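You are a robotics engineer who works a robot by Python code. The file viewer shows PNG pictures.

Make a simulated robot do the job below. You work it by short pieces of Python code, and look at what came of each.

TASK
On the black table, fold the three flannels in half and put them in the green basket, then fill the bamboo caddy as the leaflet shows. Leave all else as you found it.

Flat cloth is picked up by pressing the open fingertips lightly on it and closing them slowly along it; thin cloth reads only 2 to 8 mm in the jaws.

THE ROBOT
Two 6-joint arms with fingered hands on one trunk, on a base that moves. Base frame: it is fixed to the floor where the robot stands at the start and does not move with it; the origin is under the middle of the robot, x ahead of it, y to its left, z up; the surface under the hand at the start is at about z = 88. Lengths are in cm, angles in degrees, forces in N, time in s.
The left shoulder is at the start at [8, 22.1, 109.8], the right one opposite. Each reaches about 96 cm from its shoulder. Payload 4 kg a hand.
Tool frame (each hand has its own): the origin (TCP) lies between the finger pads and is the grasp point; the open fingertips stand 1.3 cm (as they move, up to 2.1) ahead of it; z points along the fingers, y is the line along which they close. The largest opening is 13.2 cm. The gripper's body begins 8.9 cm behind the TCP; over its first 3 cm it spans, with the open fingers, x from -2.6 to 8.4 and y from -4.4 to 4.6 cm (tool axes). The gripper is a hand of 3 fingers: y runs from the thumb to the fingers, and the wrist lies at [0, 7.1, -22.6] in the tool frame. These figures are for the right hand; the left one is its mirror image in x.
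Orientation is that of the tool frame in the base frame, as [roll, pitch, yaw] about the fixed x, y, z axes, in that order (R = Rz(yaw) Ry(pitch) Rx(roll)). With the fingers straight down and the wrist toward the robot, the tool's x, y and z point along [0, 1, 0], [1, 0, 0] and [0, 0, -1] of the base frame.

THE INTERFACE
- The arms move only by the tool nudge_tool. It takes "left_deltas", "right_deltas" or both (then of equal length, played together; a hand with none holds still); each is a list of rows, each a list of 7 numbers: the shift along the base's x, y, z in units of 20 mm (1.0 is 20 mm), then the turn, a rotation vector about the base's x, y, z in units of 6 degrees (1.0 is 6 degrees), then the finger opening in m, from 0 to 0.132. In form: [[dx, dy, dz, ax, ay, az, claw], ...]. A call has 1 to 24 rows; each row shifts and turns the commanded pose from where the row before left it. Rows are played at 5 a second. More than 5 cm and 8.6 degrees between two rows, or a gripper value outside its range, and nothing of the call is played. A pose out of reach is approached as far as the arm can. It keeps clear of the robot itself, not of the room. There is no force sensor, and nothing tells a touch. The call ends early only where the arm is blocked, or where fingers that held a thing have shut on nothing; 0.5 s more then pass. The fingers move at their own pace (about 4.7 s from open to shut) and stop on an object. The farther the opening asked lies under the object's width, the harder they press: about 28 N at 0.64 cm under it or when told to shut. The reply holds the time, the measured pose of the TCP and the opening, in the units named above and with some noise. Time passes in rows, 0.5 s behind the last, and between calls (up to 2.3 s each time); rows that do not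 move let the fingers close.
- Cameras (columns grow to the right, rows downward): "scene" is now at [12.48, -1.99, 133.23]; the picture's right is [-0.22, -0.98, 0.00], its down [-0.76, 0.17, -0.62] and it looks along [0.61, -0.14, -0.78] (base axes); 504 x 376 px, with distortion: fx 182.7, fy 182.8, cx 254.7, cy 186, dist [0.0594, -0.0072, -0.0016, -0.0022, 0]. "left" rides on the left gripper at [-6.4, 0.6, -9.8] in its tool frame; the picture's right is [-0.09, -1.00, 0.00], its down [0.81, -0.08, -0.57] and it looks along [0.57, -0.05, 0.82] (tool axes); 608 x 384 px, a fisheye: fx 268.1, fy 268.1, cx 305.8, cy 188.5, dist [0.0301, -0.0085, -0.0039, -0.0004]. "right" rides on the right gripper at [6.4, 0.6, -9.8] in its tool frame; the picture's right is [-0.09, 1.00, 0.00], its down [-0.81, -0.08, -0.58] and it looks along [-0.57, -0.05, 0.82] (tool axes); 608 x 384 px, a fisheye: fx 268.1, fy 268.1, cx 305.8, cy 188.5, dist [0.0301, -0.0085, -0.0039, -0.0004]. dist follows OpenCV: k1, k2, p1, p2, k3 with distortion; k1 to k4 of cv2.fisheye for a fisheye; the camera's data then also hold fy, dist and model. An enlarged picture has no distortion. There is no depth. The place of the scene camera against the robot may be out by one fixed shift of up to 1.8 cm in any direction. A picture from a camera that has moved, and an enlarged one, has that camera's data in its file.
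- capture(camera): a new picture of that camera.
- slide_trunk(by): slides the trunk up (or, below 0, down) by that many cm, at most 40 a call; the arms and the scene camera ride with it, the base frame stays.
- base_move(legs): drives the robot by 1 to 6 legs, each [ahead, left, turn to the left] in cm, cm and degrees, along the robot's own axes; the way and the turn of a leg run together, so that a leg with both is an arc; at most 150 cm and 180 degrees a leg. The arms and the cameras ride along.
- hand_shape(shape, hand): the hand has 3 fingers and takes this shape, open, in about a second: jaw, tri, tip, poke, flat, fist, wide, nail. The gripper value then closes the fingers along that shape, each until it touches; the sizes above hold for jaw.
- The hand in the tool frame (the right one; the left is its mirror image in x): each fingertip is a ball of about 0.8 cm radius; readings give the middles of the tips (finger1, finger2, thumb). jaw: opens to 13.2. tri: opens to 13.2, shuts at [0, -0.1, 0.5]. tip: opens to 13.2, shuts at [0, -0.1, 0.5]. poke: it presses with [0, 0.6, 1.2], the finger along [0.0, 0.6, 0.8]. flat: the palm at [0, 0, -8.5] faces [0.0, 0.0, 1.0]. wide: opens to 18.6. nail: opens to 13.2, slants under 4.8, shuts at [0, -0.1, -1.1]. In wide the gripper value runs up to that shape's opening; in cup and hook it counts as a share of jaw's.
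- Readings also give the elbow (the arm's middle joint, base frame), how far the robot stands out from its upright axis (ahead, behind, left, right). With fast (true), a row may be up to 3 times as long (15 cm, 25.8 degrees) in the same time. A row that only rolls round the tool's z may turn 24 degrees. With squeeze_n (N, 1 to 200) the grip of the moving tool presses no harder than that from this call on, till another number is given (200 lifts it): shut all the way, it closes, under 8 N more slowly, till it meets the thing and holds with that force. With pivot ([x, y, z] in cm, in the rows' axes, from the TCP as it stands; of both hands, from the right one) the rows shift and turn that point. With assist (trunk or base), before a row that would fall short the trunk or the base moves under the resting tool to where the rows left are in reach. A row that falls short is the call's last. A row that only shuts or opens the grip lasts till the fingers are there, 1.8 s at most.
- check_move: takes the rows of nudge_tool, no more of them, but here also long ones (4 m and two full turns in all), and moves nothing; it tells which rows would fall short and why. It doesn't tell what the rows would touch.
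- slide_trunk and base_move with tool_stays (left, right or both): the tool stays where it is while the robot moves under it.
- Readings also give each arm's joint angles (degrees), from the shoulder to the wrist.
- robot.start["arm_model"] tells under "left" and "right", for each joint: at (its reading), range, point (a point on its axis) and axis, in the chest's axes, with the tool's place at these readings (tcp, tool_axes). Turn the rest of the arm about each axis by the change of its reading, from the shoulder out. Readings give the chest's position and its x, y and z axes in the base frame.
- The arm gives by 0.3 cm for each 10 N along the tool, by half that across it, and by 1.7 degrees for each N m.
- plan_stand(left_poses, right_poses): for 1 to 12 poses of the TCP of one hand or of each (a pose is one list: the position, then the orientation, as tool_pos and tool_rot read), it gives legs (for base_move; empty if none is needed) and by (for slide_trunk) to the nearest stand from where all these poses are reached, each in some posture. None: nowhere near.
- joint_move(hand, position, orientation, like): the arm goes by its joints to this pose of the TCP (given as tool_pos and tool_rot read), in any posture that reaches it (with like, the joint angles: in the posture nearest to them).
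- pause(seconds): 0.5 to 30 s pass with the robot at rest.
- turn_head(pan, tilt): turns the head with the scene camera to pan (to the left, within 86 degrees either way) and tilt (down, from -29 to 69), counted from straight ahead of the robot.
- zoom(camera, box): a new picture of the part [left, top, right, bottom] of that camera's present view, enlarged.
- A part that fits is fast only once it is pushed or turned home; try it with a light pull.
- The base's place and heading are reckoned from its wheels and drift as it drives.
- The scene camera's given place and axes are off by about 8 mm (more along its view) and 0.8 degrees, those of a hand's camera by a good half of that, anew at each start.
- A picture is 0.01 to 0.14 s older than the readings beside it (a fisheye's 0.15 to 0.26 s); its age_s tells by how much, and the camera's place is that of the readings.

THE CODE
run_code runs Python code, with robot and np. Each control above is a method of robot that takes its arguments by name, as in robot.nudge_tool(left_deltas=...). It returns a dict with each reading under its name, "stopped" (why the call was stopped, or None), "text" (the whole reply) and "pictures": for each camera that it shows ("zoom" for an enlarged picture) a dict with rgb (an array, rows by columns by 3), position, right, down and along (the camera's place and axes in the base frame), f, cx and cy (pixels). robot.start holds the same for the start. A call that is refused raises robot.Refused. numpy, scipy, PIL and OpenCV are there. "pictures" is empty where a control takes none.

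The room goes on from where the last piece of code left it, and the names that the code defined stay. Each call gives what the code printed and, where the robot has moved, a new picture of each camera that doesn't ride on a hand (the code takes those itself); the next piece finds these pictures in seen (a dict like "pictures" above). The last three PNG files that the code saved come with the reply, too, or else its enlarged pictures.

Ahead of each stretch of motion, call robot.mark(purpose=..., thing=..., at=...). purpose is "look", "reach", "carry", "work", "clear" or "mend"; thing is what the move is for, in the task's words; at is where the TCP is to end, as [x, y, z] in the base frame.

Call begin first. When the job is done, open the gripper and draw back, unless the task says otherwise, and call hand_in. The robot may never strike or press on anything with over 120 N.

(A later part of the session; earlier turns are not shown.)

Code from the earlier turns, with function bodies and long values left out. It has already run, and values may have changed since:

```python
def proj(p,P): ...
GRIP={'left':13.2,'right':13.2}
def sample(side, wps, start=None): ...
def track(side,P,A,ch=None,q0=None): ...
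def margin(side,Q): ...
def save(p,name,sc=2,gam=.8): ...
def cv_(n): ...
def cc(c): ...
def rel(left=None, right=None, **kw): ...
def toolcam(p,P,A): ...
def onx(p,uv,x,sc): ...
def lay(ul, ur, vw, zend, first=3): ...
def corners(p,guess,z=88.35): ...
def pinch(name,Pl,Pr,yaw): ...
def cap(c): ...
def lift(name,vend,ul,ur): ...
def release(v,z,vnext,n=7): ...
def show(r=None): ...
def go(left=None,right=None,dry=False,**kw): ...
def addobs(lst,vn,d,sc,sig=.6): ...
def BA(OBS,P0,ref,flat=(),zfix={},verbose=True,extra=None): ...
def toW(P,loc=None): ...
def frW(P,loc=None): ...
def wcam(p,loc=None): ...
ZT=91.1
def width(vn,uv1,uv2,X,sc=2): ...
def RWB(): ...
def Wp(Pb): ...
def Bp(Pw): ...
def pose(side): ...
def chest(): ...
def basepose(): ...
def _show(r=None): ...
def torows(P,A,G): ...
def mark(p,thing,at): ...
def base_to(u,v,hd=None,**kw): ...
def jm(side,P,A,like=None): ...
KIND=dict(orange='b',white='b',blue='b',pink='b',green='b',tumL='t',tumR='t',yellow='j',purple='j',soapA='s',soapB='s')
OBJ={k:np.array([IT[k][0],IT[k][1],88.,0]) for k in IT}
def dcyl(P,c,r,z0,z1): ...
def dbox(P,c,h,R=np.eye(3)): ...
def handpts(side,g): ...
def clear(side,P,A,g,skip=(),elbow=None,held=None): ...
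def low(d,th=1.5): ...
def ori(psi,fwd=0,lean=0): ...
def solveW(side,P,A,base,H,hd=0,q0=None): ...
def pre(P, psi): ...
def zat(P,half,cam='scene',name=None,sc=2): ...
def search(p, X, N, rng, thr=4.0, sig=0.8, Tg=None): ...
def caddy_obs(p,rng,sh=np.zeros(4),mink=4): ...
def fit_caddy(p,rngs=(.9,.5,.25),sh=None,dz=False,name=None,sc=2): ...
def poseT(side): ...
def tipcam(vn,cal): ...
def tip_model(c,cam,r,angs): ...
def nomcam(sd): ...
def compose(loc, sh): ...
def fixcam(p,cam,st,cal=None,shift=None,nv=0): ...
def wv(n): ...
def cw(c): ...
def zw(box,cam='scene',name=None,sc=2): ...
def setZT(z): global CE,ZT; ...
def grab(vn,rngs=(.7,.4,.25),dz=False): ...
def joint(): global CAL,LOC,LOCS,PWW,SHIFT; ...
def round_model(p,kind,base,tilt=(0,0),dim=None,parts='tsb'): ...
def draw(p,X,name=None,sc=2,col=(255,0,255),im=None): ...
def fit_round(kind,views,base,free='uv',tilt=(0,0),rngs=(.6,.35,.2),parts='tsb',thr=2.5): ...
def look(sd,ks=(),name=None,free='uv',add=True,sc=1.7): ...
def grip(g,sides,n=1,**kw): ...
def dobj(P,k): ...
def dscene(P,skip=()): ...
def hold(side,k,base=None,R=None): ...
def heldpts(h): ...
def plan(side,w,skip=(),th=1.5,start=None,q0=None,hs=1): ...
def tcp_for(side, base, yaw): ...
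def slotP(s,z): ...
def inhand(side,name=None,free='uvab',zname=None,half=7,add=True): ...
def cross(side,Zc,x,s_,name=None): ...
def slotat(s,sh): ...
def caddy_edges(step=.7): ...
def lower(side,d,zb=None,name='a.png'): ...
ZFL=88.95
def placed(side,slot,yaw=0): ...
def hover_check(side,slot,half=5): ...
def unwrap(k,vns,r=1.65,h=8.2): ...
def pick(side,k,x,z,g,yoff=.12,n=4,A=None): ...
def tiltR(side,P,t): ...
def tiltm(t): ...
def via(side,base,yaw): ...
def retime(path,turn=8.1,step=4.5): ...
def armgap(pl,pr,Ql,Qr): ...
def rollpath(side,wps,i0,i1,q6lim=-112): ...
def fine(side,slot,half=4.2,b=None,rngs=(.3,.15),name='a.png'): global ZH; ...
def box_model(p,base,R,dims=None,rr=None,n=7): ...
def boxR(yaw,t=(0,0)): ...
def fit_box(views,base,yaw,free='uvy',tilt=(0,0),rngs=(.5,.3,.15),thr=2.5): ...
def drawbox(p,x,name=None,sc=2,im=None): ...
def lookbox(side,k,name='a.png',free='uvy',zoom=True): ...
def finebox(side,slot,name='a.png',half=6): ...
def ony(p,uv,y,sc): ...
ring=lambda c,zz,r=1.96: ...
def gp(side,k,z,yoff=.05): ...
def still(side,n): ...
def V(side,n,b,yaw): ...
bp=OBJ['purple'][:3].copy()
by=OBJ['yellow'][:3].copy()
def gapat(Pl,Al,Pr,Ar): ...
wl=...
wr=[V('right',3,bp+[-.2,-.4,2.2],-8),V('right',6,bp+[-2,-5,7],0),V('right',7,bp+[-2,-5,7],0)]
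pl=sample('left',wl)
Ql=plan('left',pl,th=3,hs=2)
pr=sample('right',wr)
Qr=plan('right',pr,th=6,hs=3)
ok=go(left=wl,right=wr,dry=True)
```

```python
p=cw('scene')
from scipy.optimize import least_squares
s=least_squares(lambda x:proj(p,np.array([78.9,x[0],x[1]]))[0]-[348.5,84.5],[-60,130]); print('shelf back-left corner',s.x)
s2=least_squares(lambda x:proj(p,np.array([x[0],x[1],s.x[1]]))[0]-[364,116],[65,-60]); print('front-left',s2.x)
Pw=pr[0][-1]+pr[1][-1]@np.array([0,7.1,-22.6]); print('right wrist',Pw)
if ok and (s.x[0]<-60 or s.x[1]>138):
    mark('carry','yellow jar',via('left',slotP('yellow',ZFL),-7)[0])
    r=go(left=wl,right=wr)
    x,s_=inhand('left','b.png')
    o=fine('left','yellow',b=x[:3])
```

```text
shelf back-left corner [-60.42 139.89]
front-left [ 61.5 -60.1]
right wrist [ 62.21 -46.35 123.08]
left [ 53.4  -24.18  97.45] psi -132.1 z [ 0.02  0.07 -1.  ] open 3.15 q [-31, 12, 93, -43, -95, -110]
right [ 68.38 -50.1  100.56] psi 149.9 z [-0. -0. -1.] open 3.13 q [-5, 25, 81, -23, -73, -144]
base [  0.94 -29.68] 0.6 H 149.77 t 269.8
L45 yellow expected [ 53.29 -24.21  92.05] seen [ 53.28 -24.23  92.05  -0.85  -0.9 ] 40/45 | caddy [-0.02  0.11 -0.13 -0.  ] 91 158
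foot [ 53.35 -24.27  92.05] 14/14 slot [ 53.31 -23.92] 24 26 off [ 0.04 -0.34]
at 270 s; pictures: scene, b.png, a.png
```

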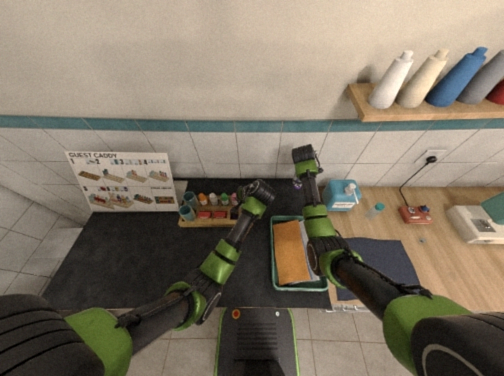

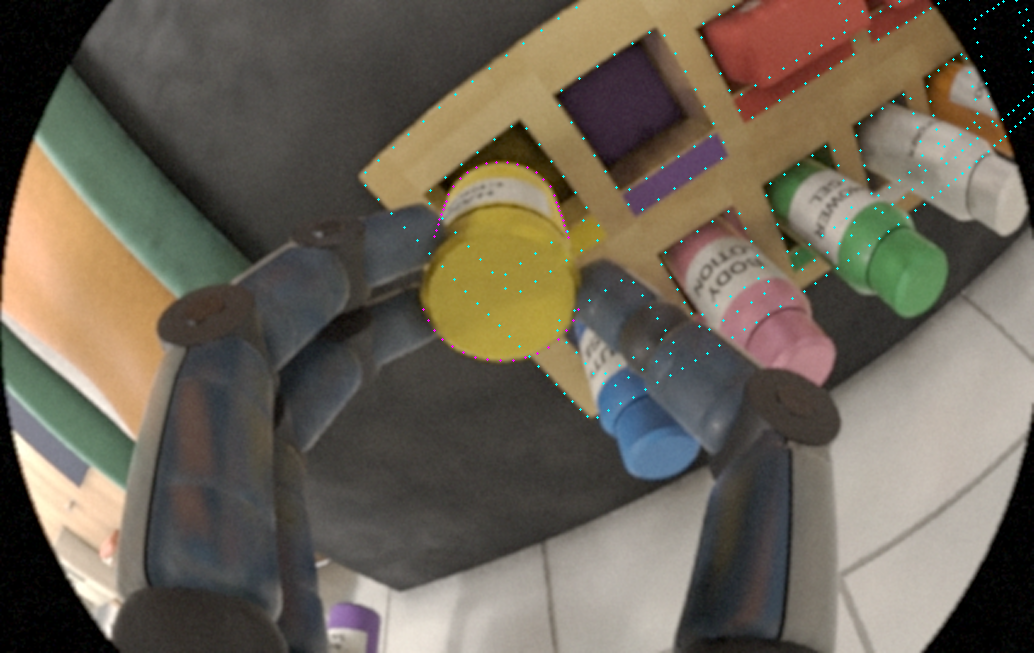

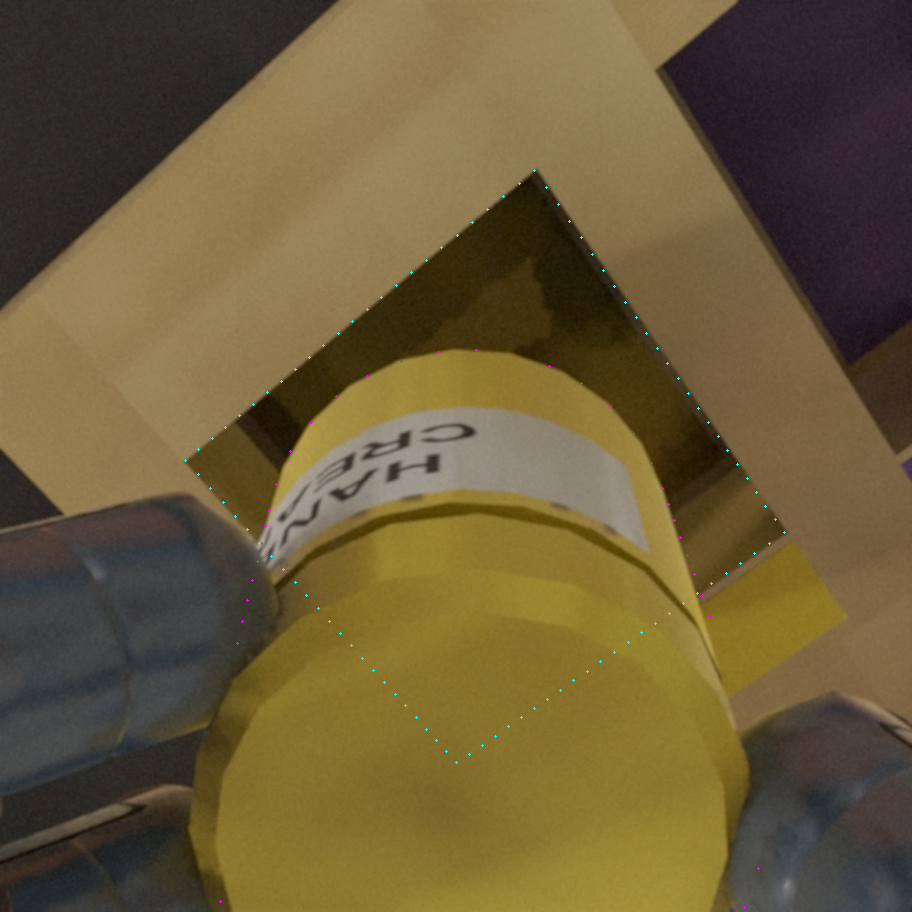

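```python
Zc=zat(slotP('yellow',93),9)
x2,s2=cross('left',Zc,x,s_,'a.png'); print(x2[:3],s2,'off scene',x2[:2]-slotat('yellow',s2)[:2])
```

```text
scene: thing [ 53.3  -24.14  92.05] 6/9 caddy [ 0.06  0.02 -0.25 -0.  ] 95 153
[ 53.3  -24.14  92.05] [ 0.06  0.02 -0.25 -0.  ] off scene [-0.06 -0.1 ]
at 270 s; pictures: a.png
```

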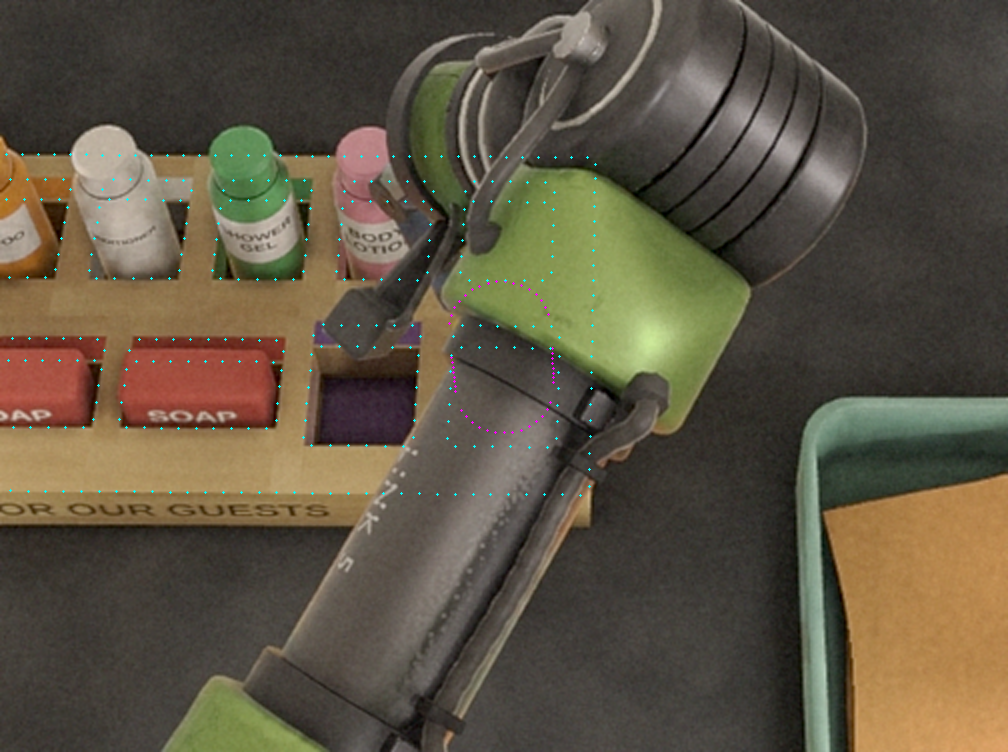

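```python
r=lower('left',(-.02,.30),ZFL+.05)
x,s_=inhand('left','b.png',add=False)
z=zat(slotP('yellow',91.5),4.5,'left','a.png',1)
```

```text
left [ 53.38 -23.8   94.38] psi -132.1 z [ 0.02  0.07 -1.  ] open 3.2 q [-31, 12, 89, -43, -91, -107]
right [ 68.4  -50.04 100.55] psi 149.9 z [-0. -0. -1.] open 3.17 q [-5, 25, 81, -23, -73, -144]
base [  0.94 -29.68] 0.6 H 149.77 t 272.3
z error -0.02
L46 yellow expected [ 53.27 -23.83  88.98] seen [ 53.25 -23.8   88.98  -0.89  -1.44] 37/43 | caddy [-0.09  0.16 -0.1  -0.  ] 74 137
at 272 s; pictures: scene, b.png, a.png
```

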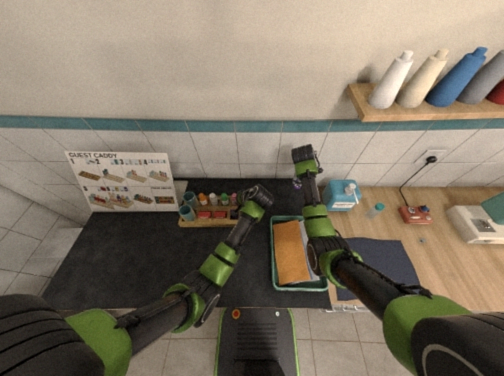

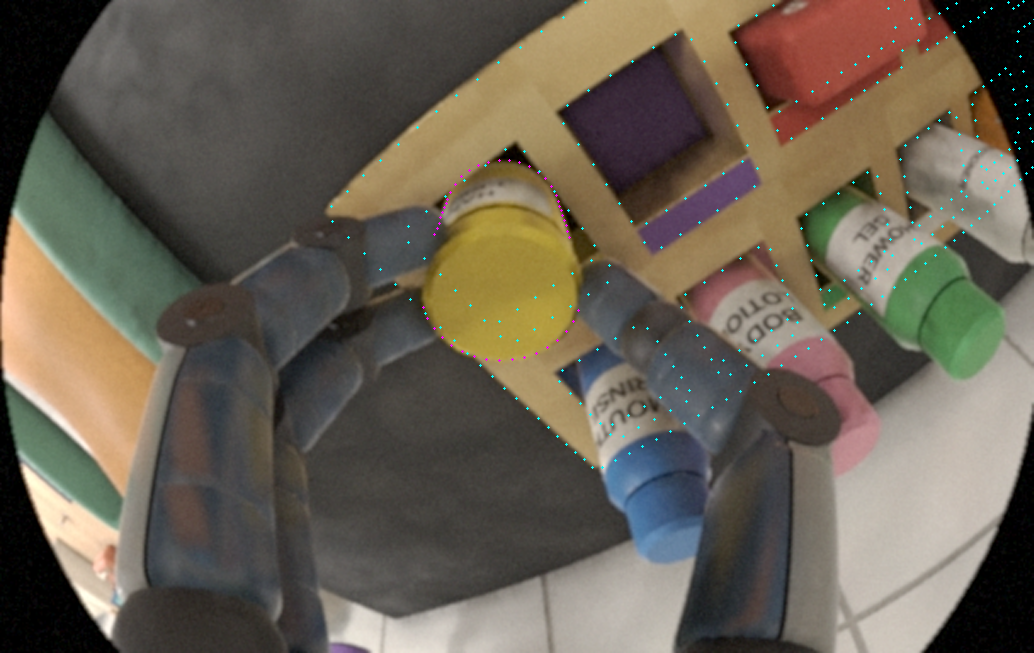

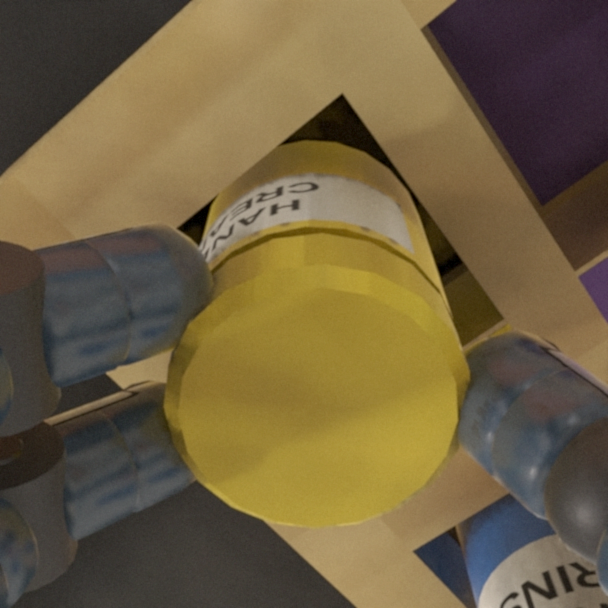

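```python
placed('left','yellow',-7)
P0,A0=pose('left')
w1=[(1,P0,A0,4.1),(2,P0,A0,4.9),(2,P0+[-.1,-.15,2.6],A0,5.0),(2,P0+[-1.2,.3,5.5],A0,5.2)]
Q=plan('left',w1,th=2.5)
w2=[(3,[48.5,-14,101.5],ori(-128,0,2),6),(4,[46,2,102.5],ori(-122),7),(4,[44,16,103],ori(-115),7.5),(3,[43.5,19,103],ori(-113),7.5)]
Q=plan('left',w1+w2,th=2.5)
if go(left=w1+w2,dry=True):
    mark('clear','yellow jar',w1[-1][1])
    r=go(left=w1)
    p=cw('left'); save(p,'a.png',1.7)
```

```text
left rows 7 step 1.7 turn 0.0 margins [ 76.  77.  48. 121.  17.  59.] dq 3.0 clear {'yellow': -0.4, 'pink': 2.1, 'caddy': 1.5} held {}
left rows 21 step 4.2 turn 1.8 margins [ 76.  63.  26. 121.  15.  22.] dq 7.0 clear {'yellow': -0.4, 'pink': 2.1, 'caddy': 1.5} held {}
left margins [ 76.  63.  26. 121.  15.  22.] end [  31.    3.    0.  115.  -22.  -84. -149.] maxstep 7.0
every row is in reach
left [ 52.18 -23.49  99.85] psi -132.1 z [ 0.02  0.06 -1.  ] open 5.24 q [-31, 11, 99, -44, -98, -113]
right [ 68.38 -50.04 100.55] psi 149.9 z [-0. -0. -1.] open 3.17 q [-5, 25, 81, -23, -73, -144]
base [  0.94 -29.68] 0.6 H 149.77 t 275.1
at 275 s; pictures: scene, a.png
```

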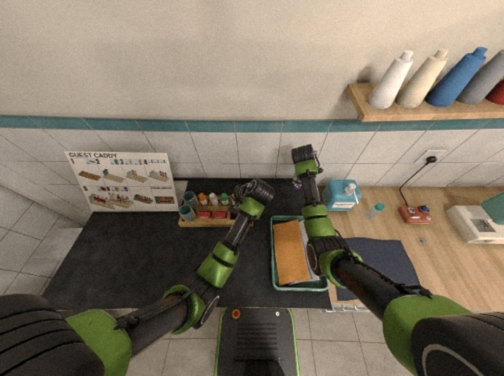

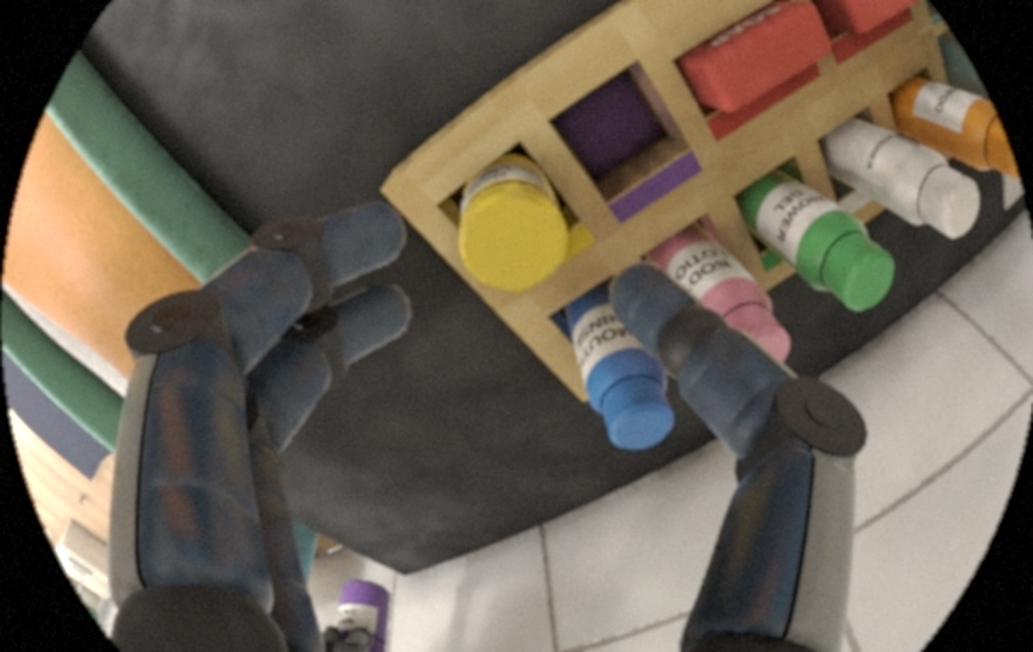

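```python
wl=[(3,[48.5,-15.5,101.5],ori(-128,0,2),6),(4,[46,0,102.5],ori(-122),7),(4,[44.3,15,103],ori(-115),7.5),(3,[44,19,103],ori(-113),7.5),(3,None,None,None)]
wr=[V('right',3,[66,-47.5,95.8],0),V('right',4,[57,-37,96.8],0),V('right',3,[53,-26,96.9],0),V('right',2,[53.2,-19.6,96.3],0),V('right',2,[53.37,-18.32,94.2],0),V('right',3,slotP('purple',ZT+.7),0)]
pl=sample('left',wl); Ql=plan('left',pl,th=3); pr=sample('right',wr); Qr=plan('right',pr,th=3); g=armgap(pl,pr,Ql,Qr); print(g)
ok=go(left=wl,right=wr,dry=True)
```

```text
left rows 17 step 4.3 turn 1.8 margins [ 76.  63.  25. 121.  15.  23.] dq 7.0 clear {} held {}
right rows 17 step 4.2 turn 0.1 margins [ 63.  80.  47. 126.  21.  28.] dq 6.0 clear {'yellow': 2.9, 'pink': 2.2, 'soapB': 2.8} held {'yellow': 1.6, 'soapB': 1.7, 'caddy': 0.7}
(np.float64(5.8), 0)
left margins [ 76.  63.  25. 121.  15.  23.] end [  31.    4.    0.  115.  -22.  -84. -149.] maxstep 7.0
right margins [ 63.  80.  47. 126.  21.  28.] end [ -44.   24.    0.   77.  -38.  -88. -110.] maxstep 6.0
every row is in reach
at 275 s; pictures: scene
```

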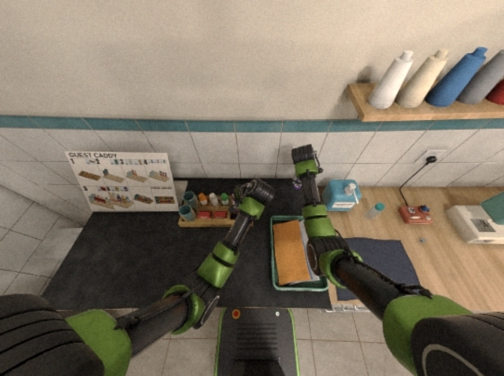

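```python
mark('carry','purple jar',via('right',slotP('purple',ZFL),0)[0])
r=go(left=wl,right=wr)
x,s_=inhand('right','b.png')
o=fine('right','purple',b=x[:3])
```

```text
left [ 44.02  19.14 102.93] psi -113.1 z [ 0.  0. -1.] open 7.27 q [31, 4, 115, -22, -84, -149]
right [ 53.38 -18.14  97.32] psi 150.4 z [-0. -0. -1.] open 3.17 q [-44, 24, 77, -38, -88, -110]
base [  0.94 -29.68] 0.6 H 149.77 t 279.5
R47 purple expected [ 53.3  -18.14  92.01] seen [ 53.27 -18.18  92.01  -0.14  -0.09] 42/44 | caddy [-0.01  0.    0.01 -0.  ] 117 203
foot [ 53.28 -18.12  92.01] 14/14 slot [ 53.35 -18.31] 24 30 off [-0.07  0.19]
at 280 s; pictures: scene, b.png, a.png
```

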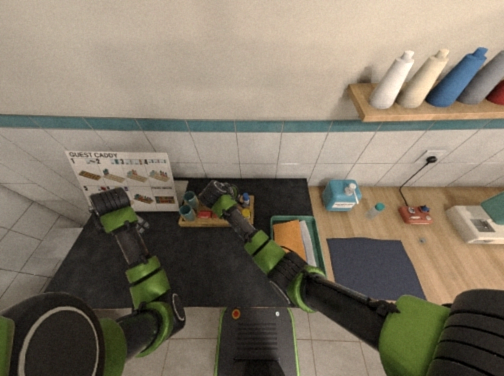

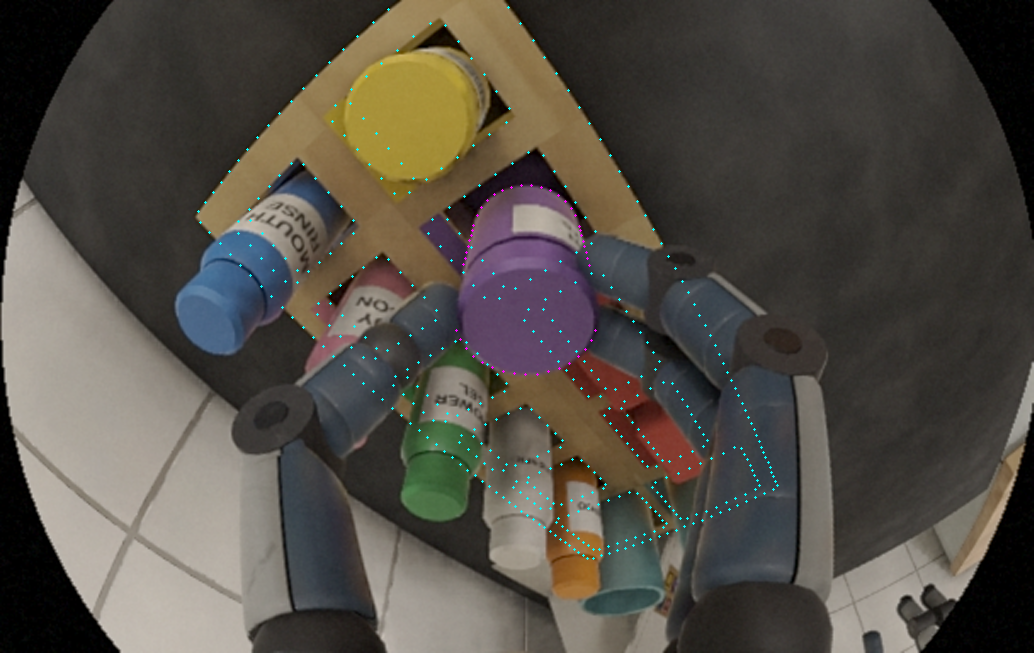

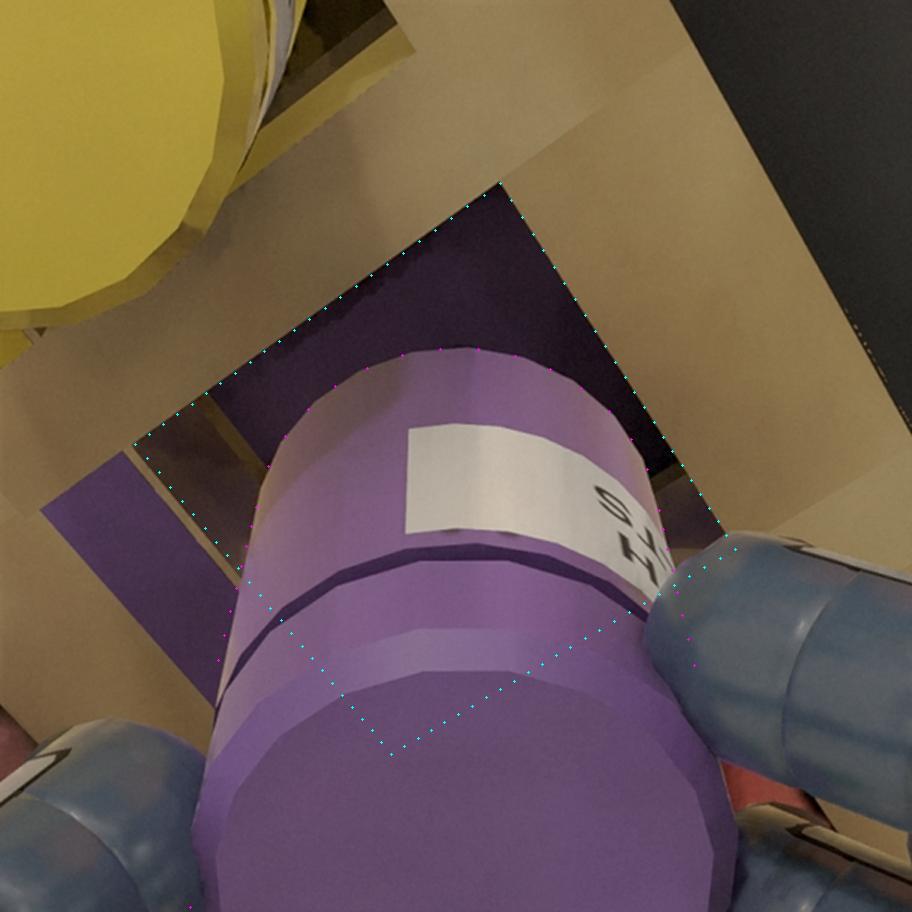

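```python
r=lower('right',(.05,-.17),ZFL+.05)
x,s_=inhand('right','b.png',add=False)
z=zat(slotP('purple',91.5),4.5,'right','a.png',1)
```

```text
left [ 44.04  18.99 102.99] psi -113.1 z [ 0.  0. -1.] open 7.27 q [31, 4, 115, -22, -85, -149]
right [ 53.49 -18.45  94.34] psi 150.4 z [-0. -0. -1.] open 3.17 q [-43, 24, 73, -38, -84, -107]
base [  0.94 -29.68] 0.6 H 149.77 t 281.8
z error 0.03
R48 purple expected [ 53.41 -18.45  89.03] seen [ 53.94 -18.04  89.03  -6.92  -5.22] 31/37 | caddy [ 0.03  0.09 -0.24 -0.  ] 79 174
at 282 s; pictures: scene, b.png, a.png
```

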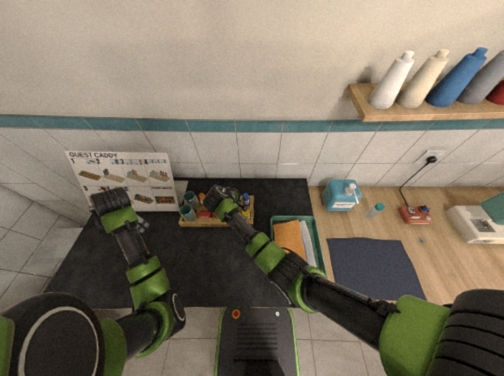

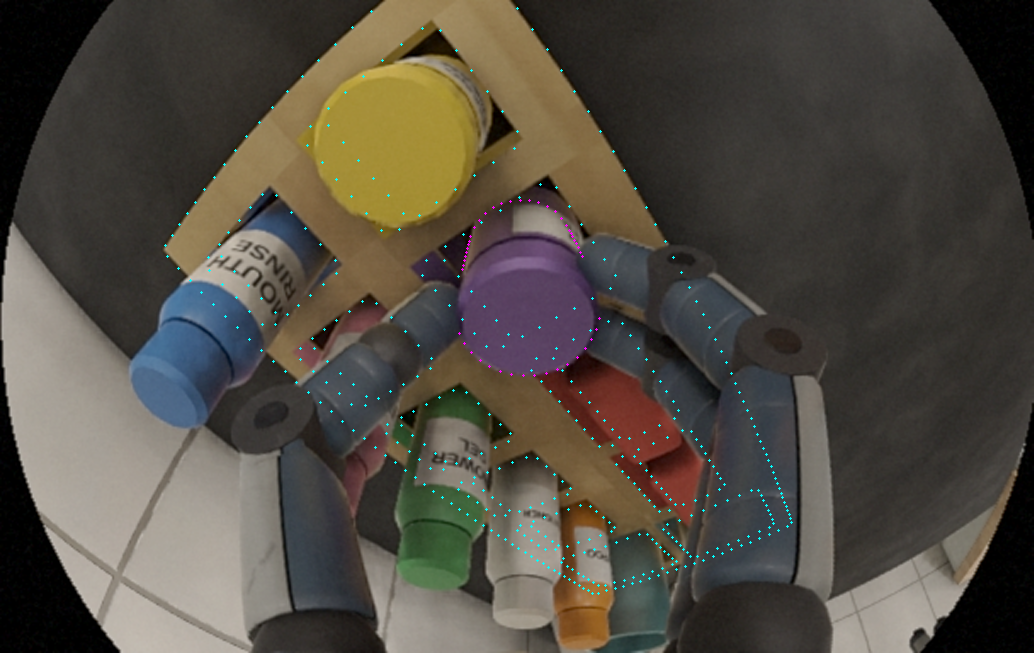

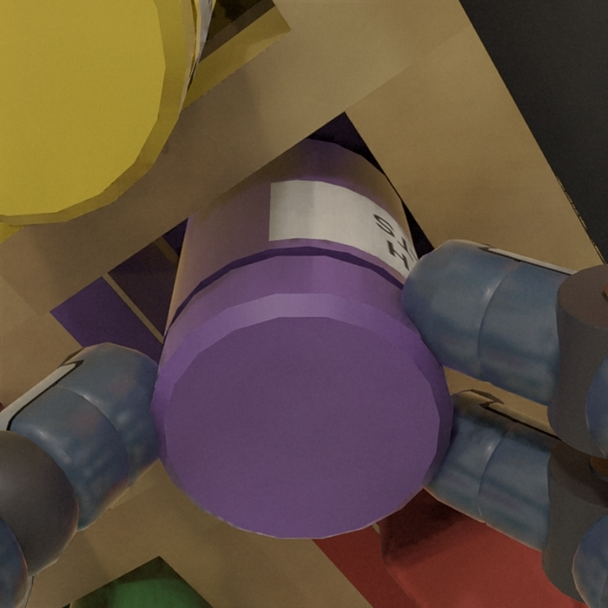

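```python
placed('right','purple',0)
P0,A0=pose('right')
w=[(1,P0,A0,4.0),(2,P0,A0,4.7),(2,P0+[-.1,0,2.6],A0,4.8),(2,P0+[-1.3,-.6,5.8],A0,5.2),(3,[49,-27,104.5],ori(148),7),(4,[46,-41,107],ori(142),9),(3,[45,-46,107.5],ori(140),9)]
Q=plan('right',w,th=2.5)
ok=go(right=w,dry=True)
```

```text
right rows 17 step 4.1 turn 1.5 margins [ 63.  64.  18. 126.  12.  35.] dq 8.0 clear {'blue': 1.8, 'yellow': 2.1, 'pink': 1.1, 'purple': -0.3, 'soapB': 0.7, 'caddy': 1.7} held {}
right margins [ 63.  64.  18. 126.  12.  35.] end [ -18.   -2.    0.  129.  -34. -101. -137.] maxstep 8.0
every row is in reach
at 282 s; pictures: scene
```

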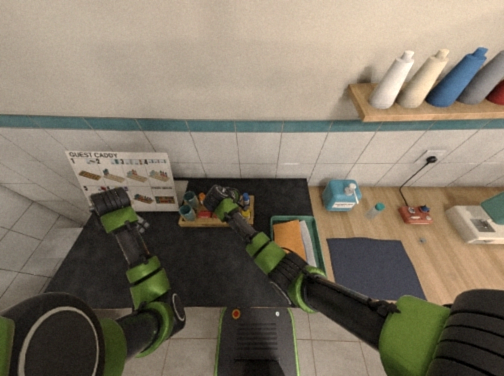

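```python
w=[(1,P0,A0,4.0),(2,P0,A0,4.7),(2,P0+[-.1,0,2.6],A0,4.8),(2,P0+[-1.2,-.6,5.8],A0,5.2),(3,[50.5,-27,104.5],ori(151),7),(4,[49.5,-42,106.5],ori(150),9),(3,[49,-47,107],ori(150),9)]
Q=plan('right',w,th=2.5)
if go(right=w,dry=True):
    mark('clear','purple jar',w[-1][1])
    r=go(right=w)
    z=zat([56.5,-10,93],21,'scene','a.png')
    p=cw('right'); save(p,'b.png',1.7)
    p=cw('left'); save(p,'c.png',1.7)
```

```text
right rows 17 step 4.3 turn 0.3 margins [ 63.  68.  23. 126.  17.  26.] dq 7.0 clear {'blue': 1.8, 'yellow': 2.1, 'pink': 1.1, 'purple': -0.3, 'soapB': 0.7, 'caddy': 1.7} held {}
right margins [ 63.  68.  23. 126.  17.  26.] end [ -13.    2.    0.  124.  -26.  -94. -146.] maxstep 7.0
every row is in reach
left [ 44.04  18.95 103.01] psi -113.1 z [ 0.  0. -1.] open 7.27 q [31, 4, 115, -22, -84, -149]
right [ 48.94 -47.05 107.02] psi 150.1 z [-0.  0. -1.] open 8.95 q [-13, 2, 125, -26, -94, -146]
base [  0.94 -29.68] 0.6 H 149.77 t 286.9
at 287 s; pictures: scene, a.png, b.png, c.png
```

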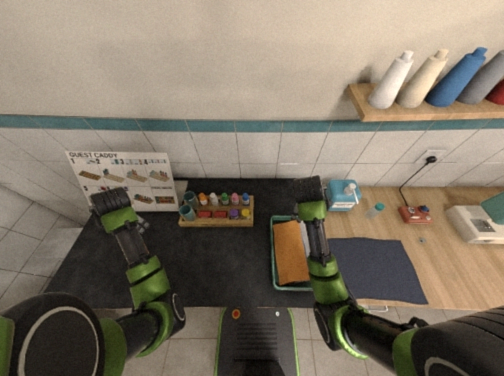

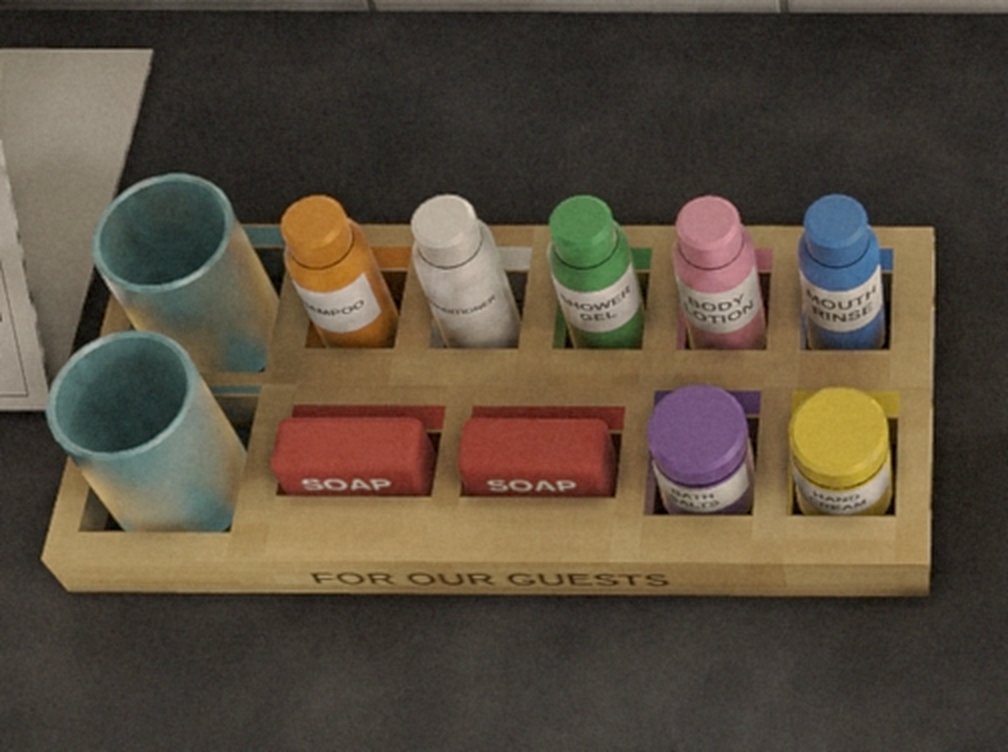

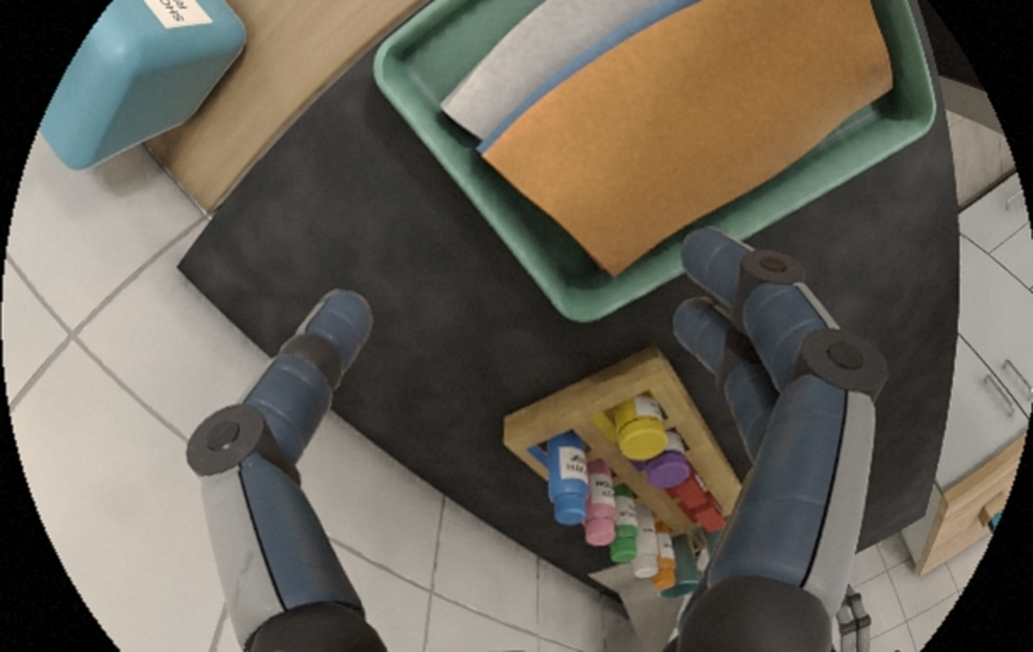

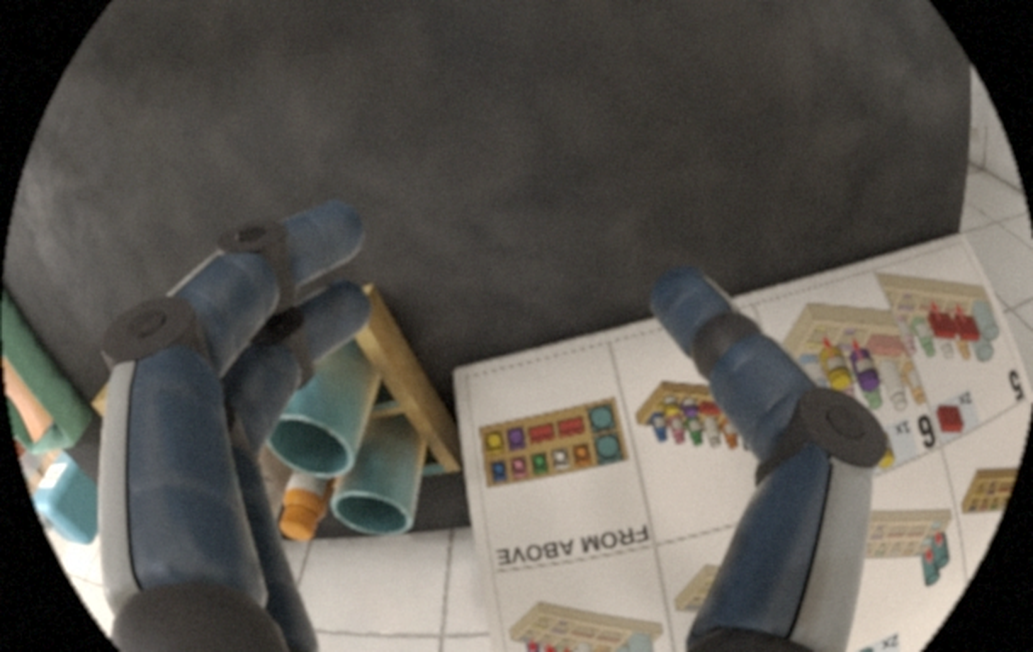

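```python
z=zat([56.5,-10,93],21,'scene')
X=[]
for k in OBJ:
    if k.startswith('soap'): continue
    x,q=fit_round(KIND[k],[z],np.array([OBJ[k][0],OBJ[k][1],ZFL]),'uv'); print(k,(x[:2]-OBJ[k][:2]).round(2),q)
    X.append(round_model(z,KIND[k],np.array([OBJ[k][0],OBJ[k][1],ZFL]),(0,0))[0])
draw(z,np.concatenate(X),'a.png',2)
z=zat([64.7,28,101.4],24,'scene','b.png')
z=zat([38,-46,92],24,'scene','c.png')
```

```text
orange [-0.07  0.09] 34/42
tumL [ 0.01 -0.04] 40/44
blue [0.05 0.12] 31/38
green [-0.03 -0.12] 32/42
yellow [-0.07  0.05] 29/33
pink [-0.04  0.02] 37/46
white [-0.01  0.15] 38/45
tumR [ 0.08 -0.08] 42/51
purple [ 0.06 -0.08] 34/38
at 287 s; pictures: a.png, b.png, c.png
```

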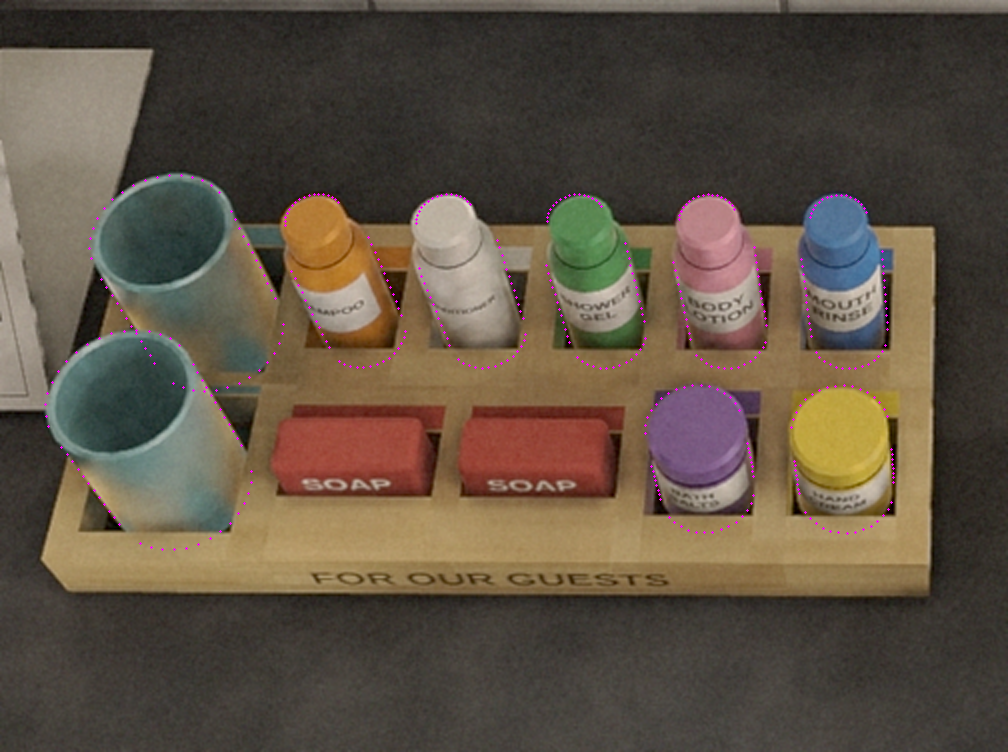

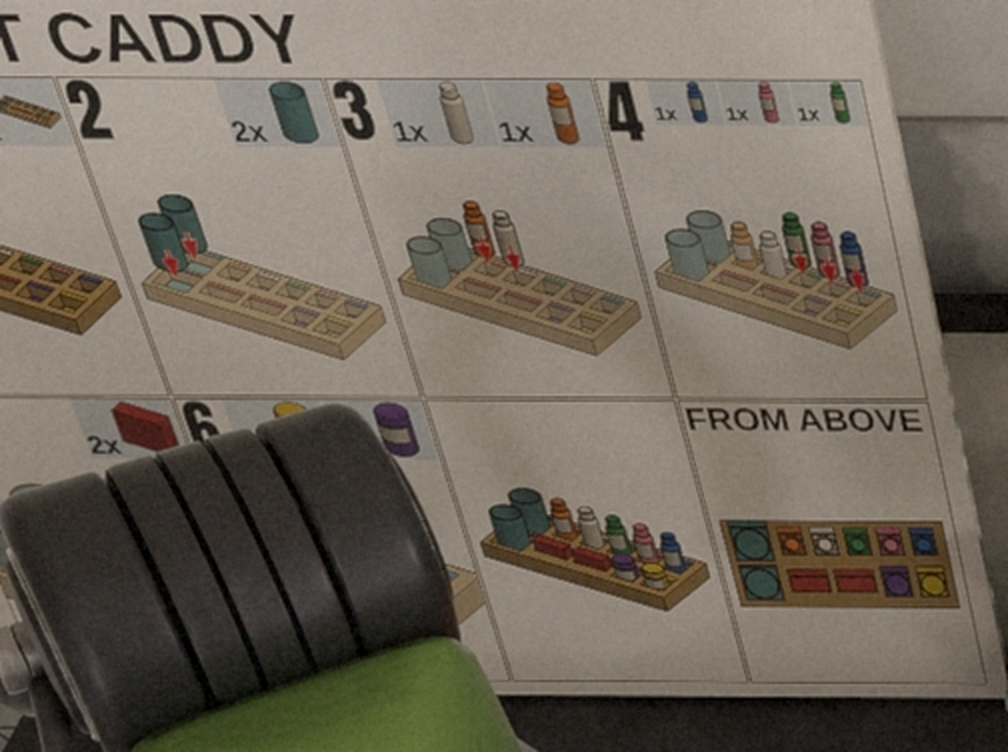

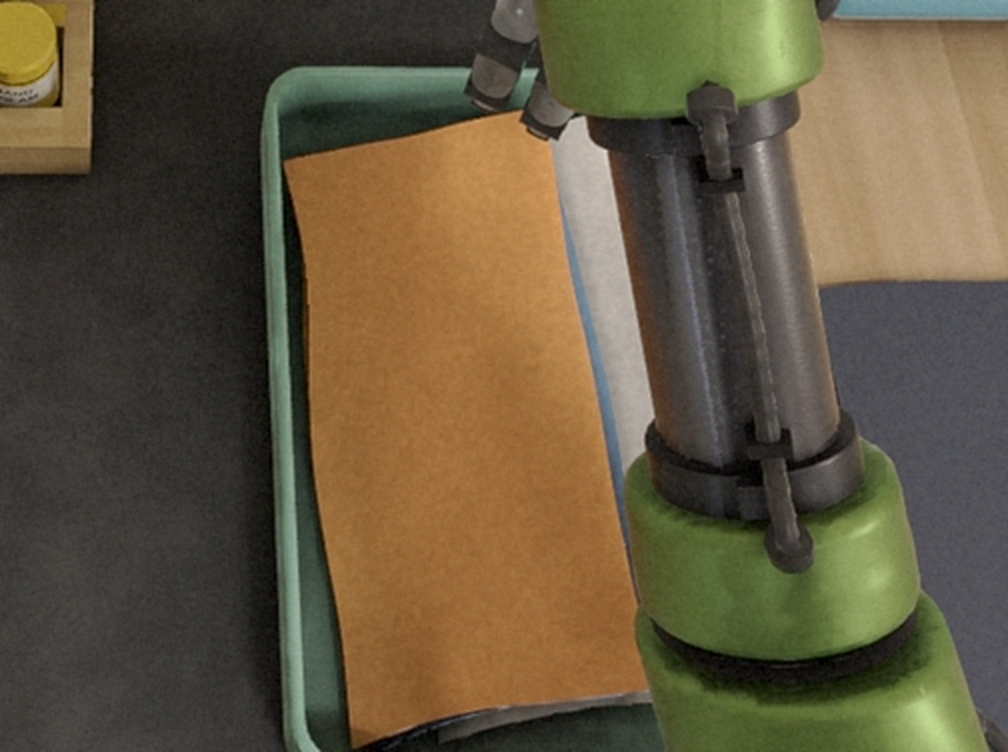

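Request:
hand_in()

```text
Handed in.
```

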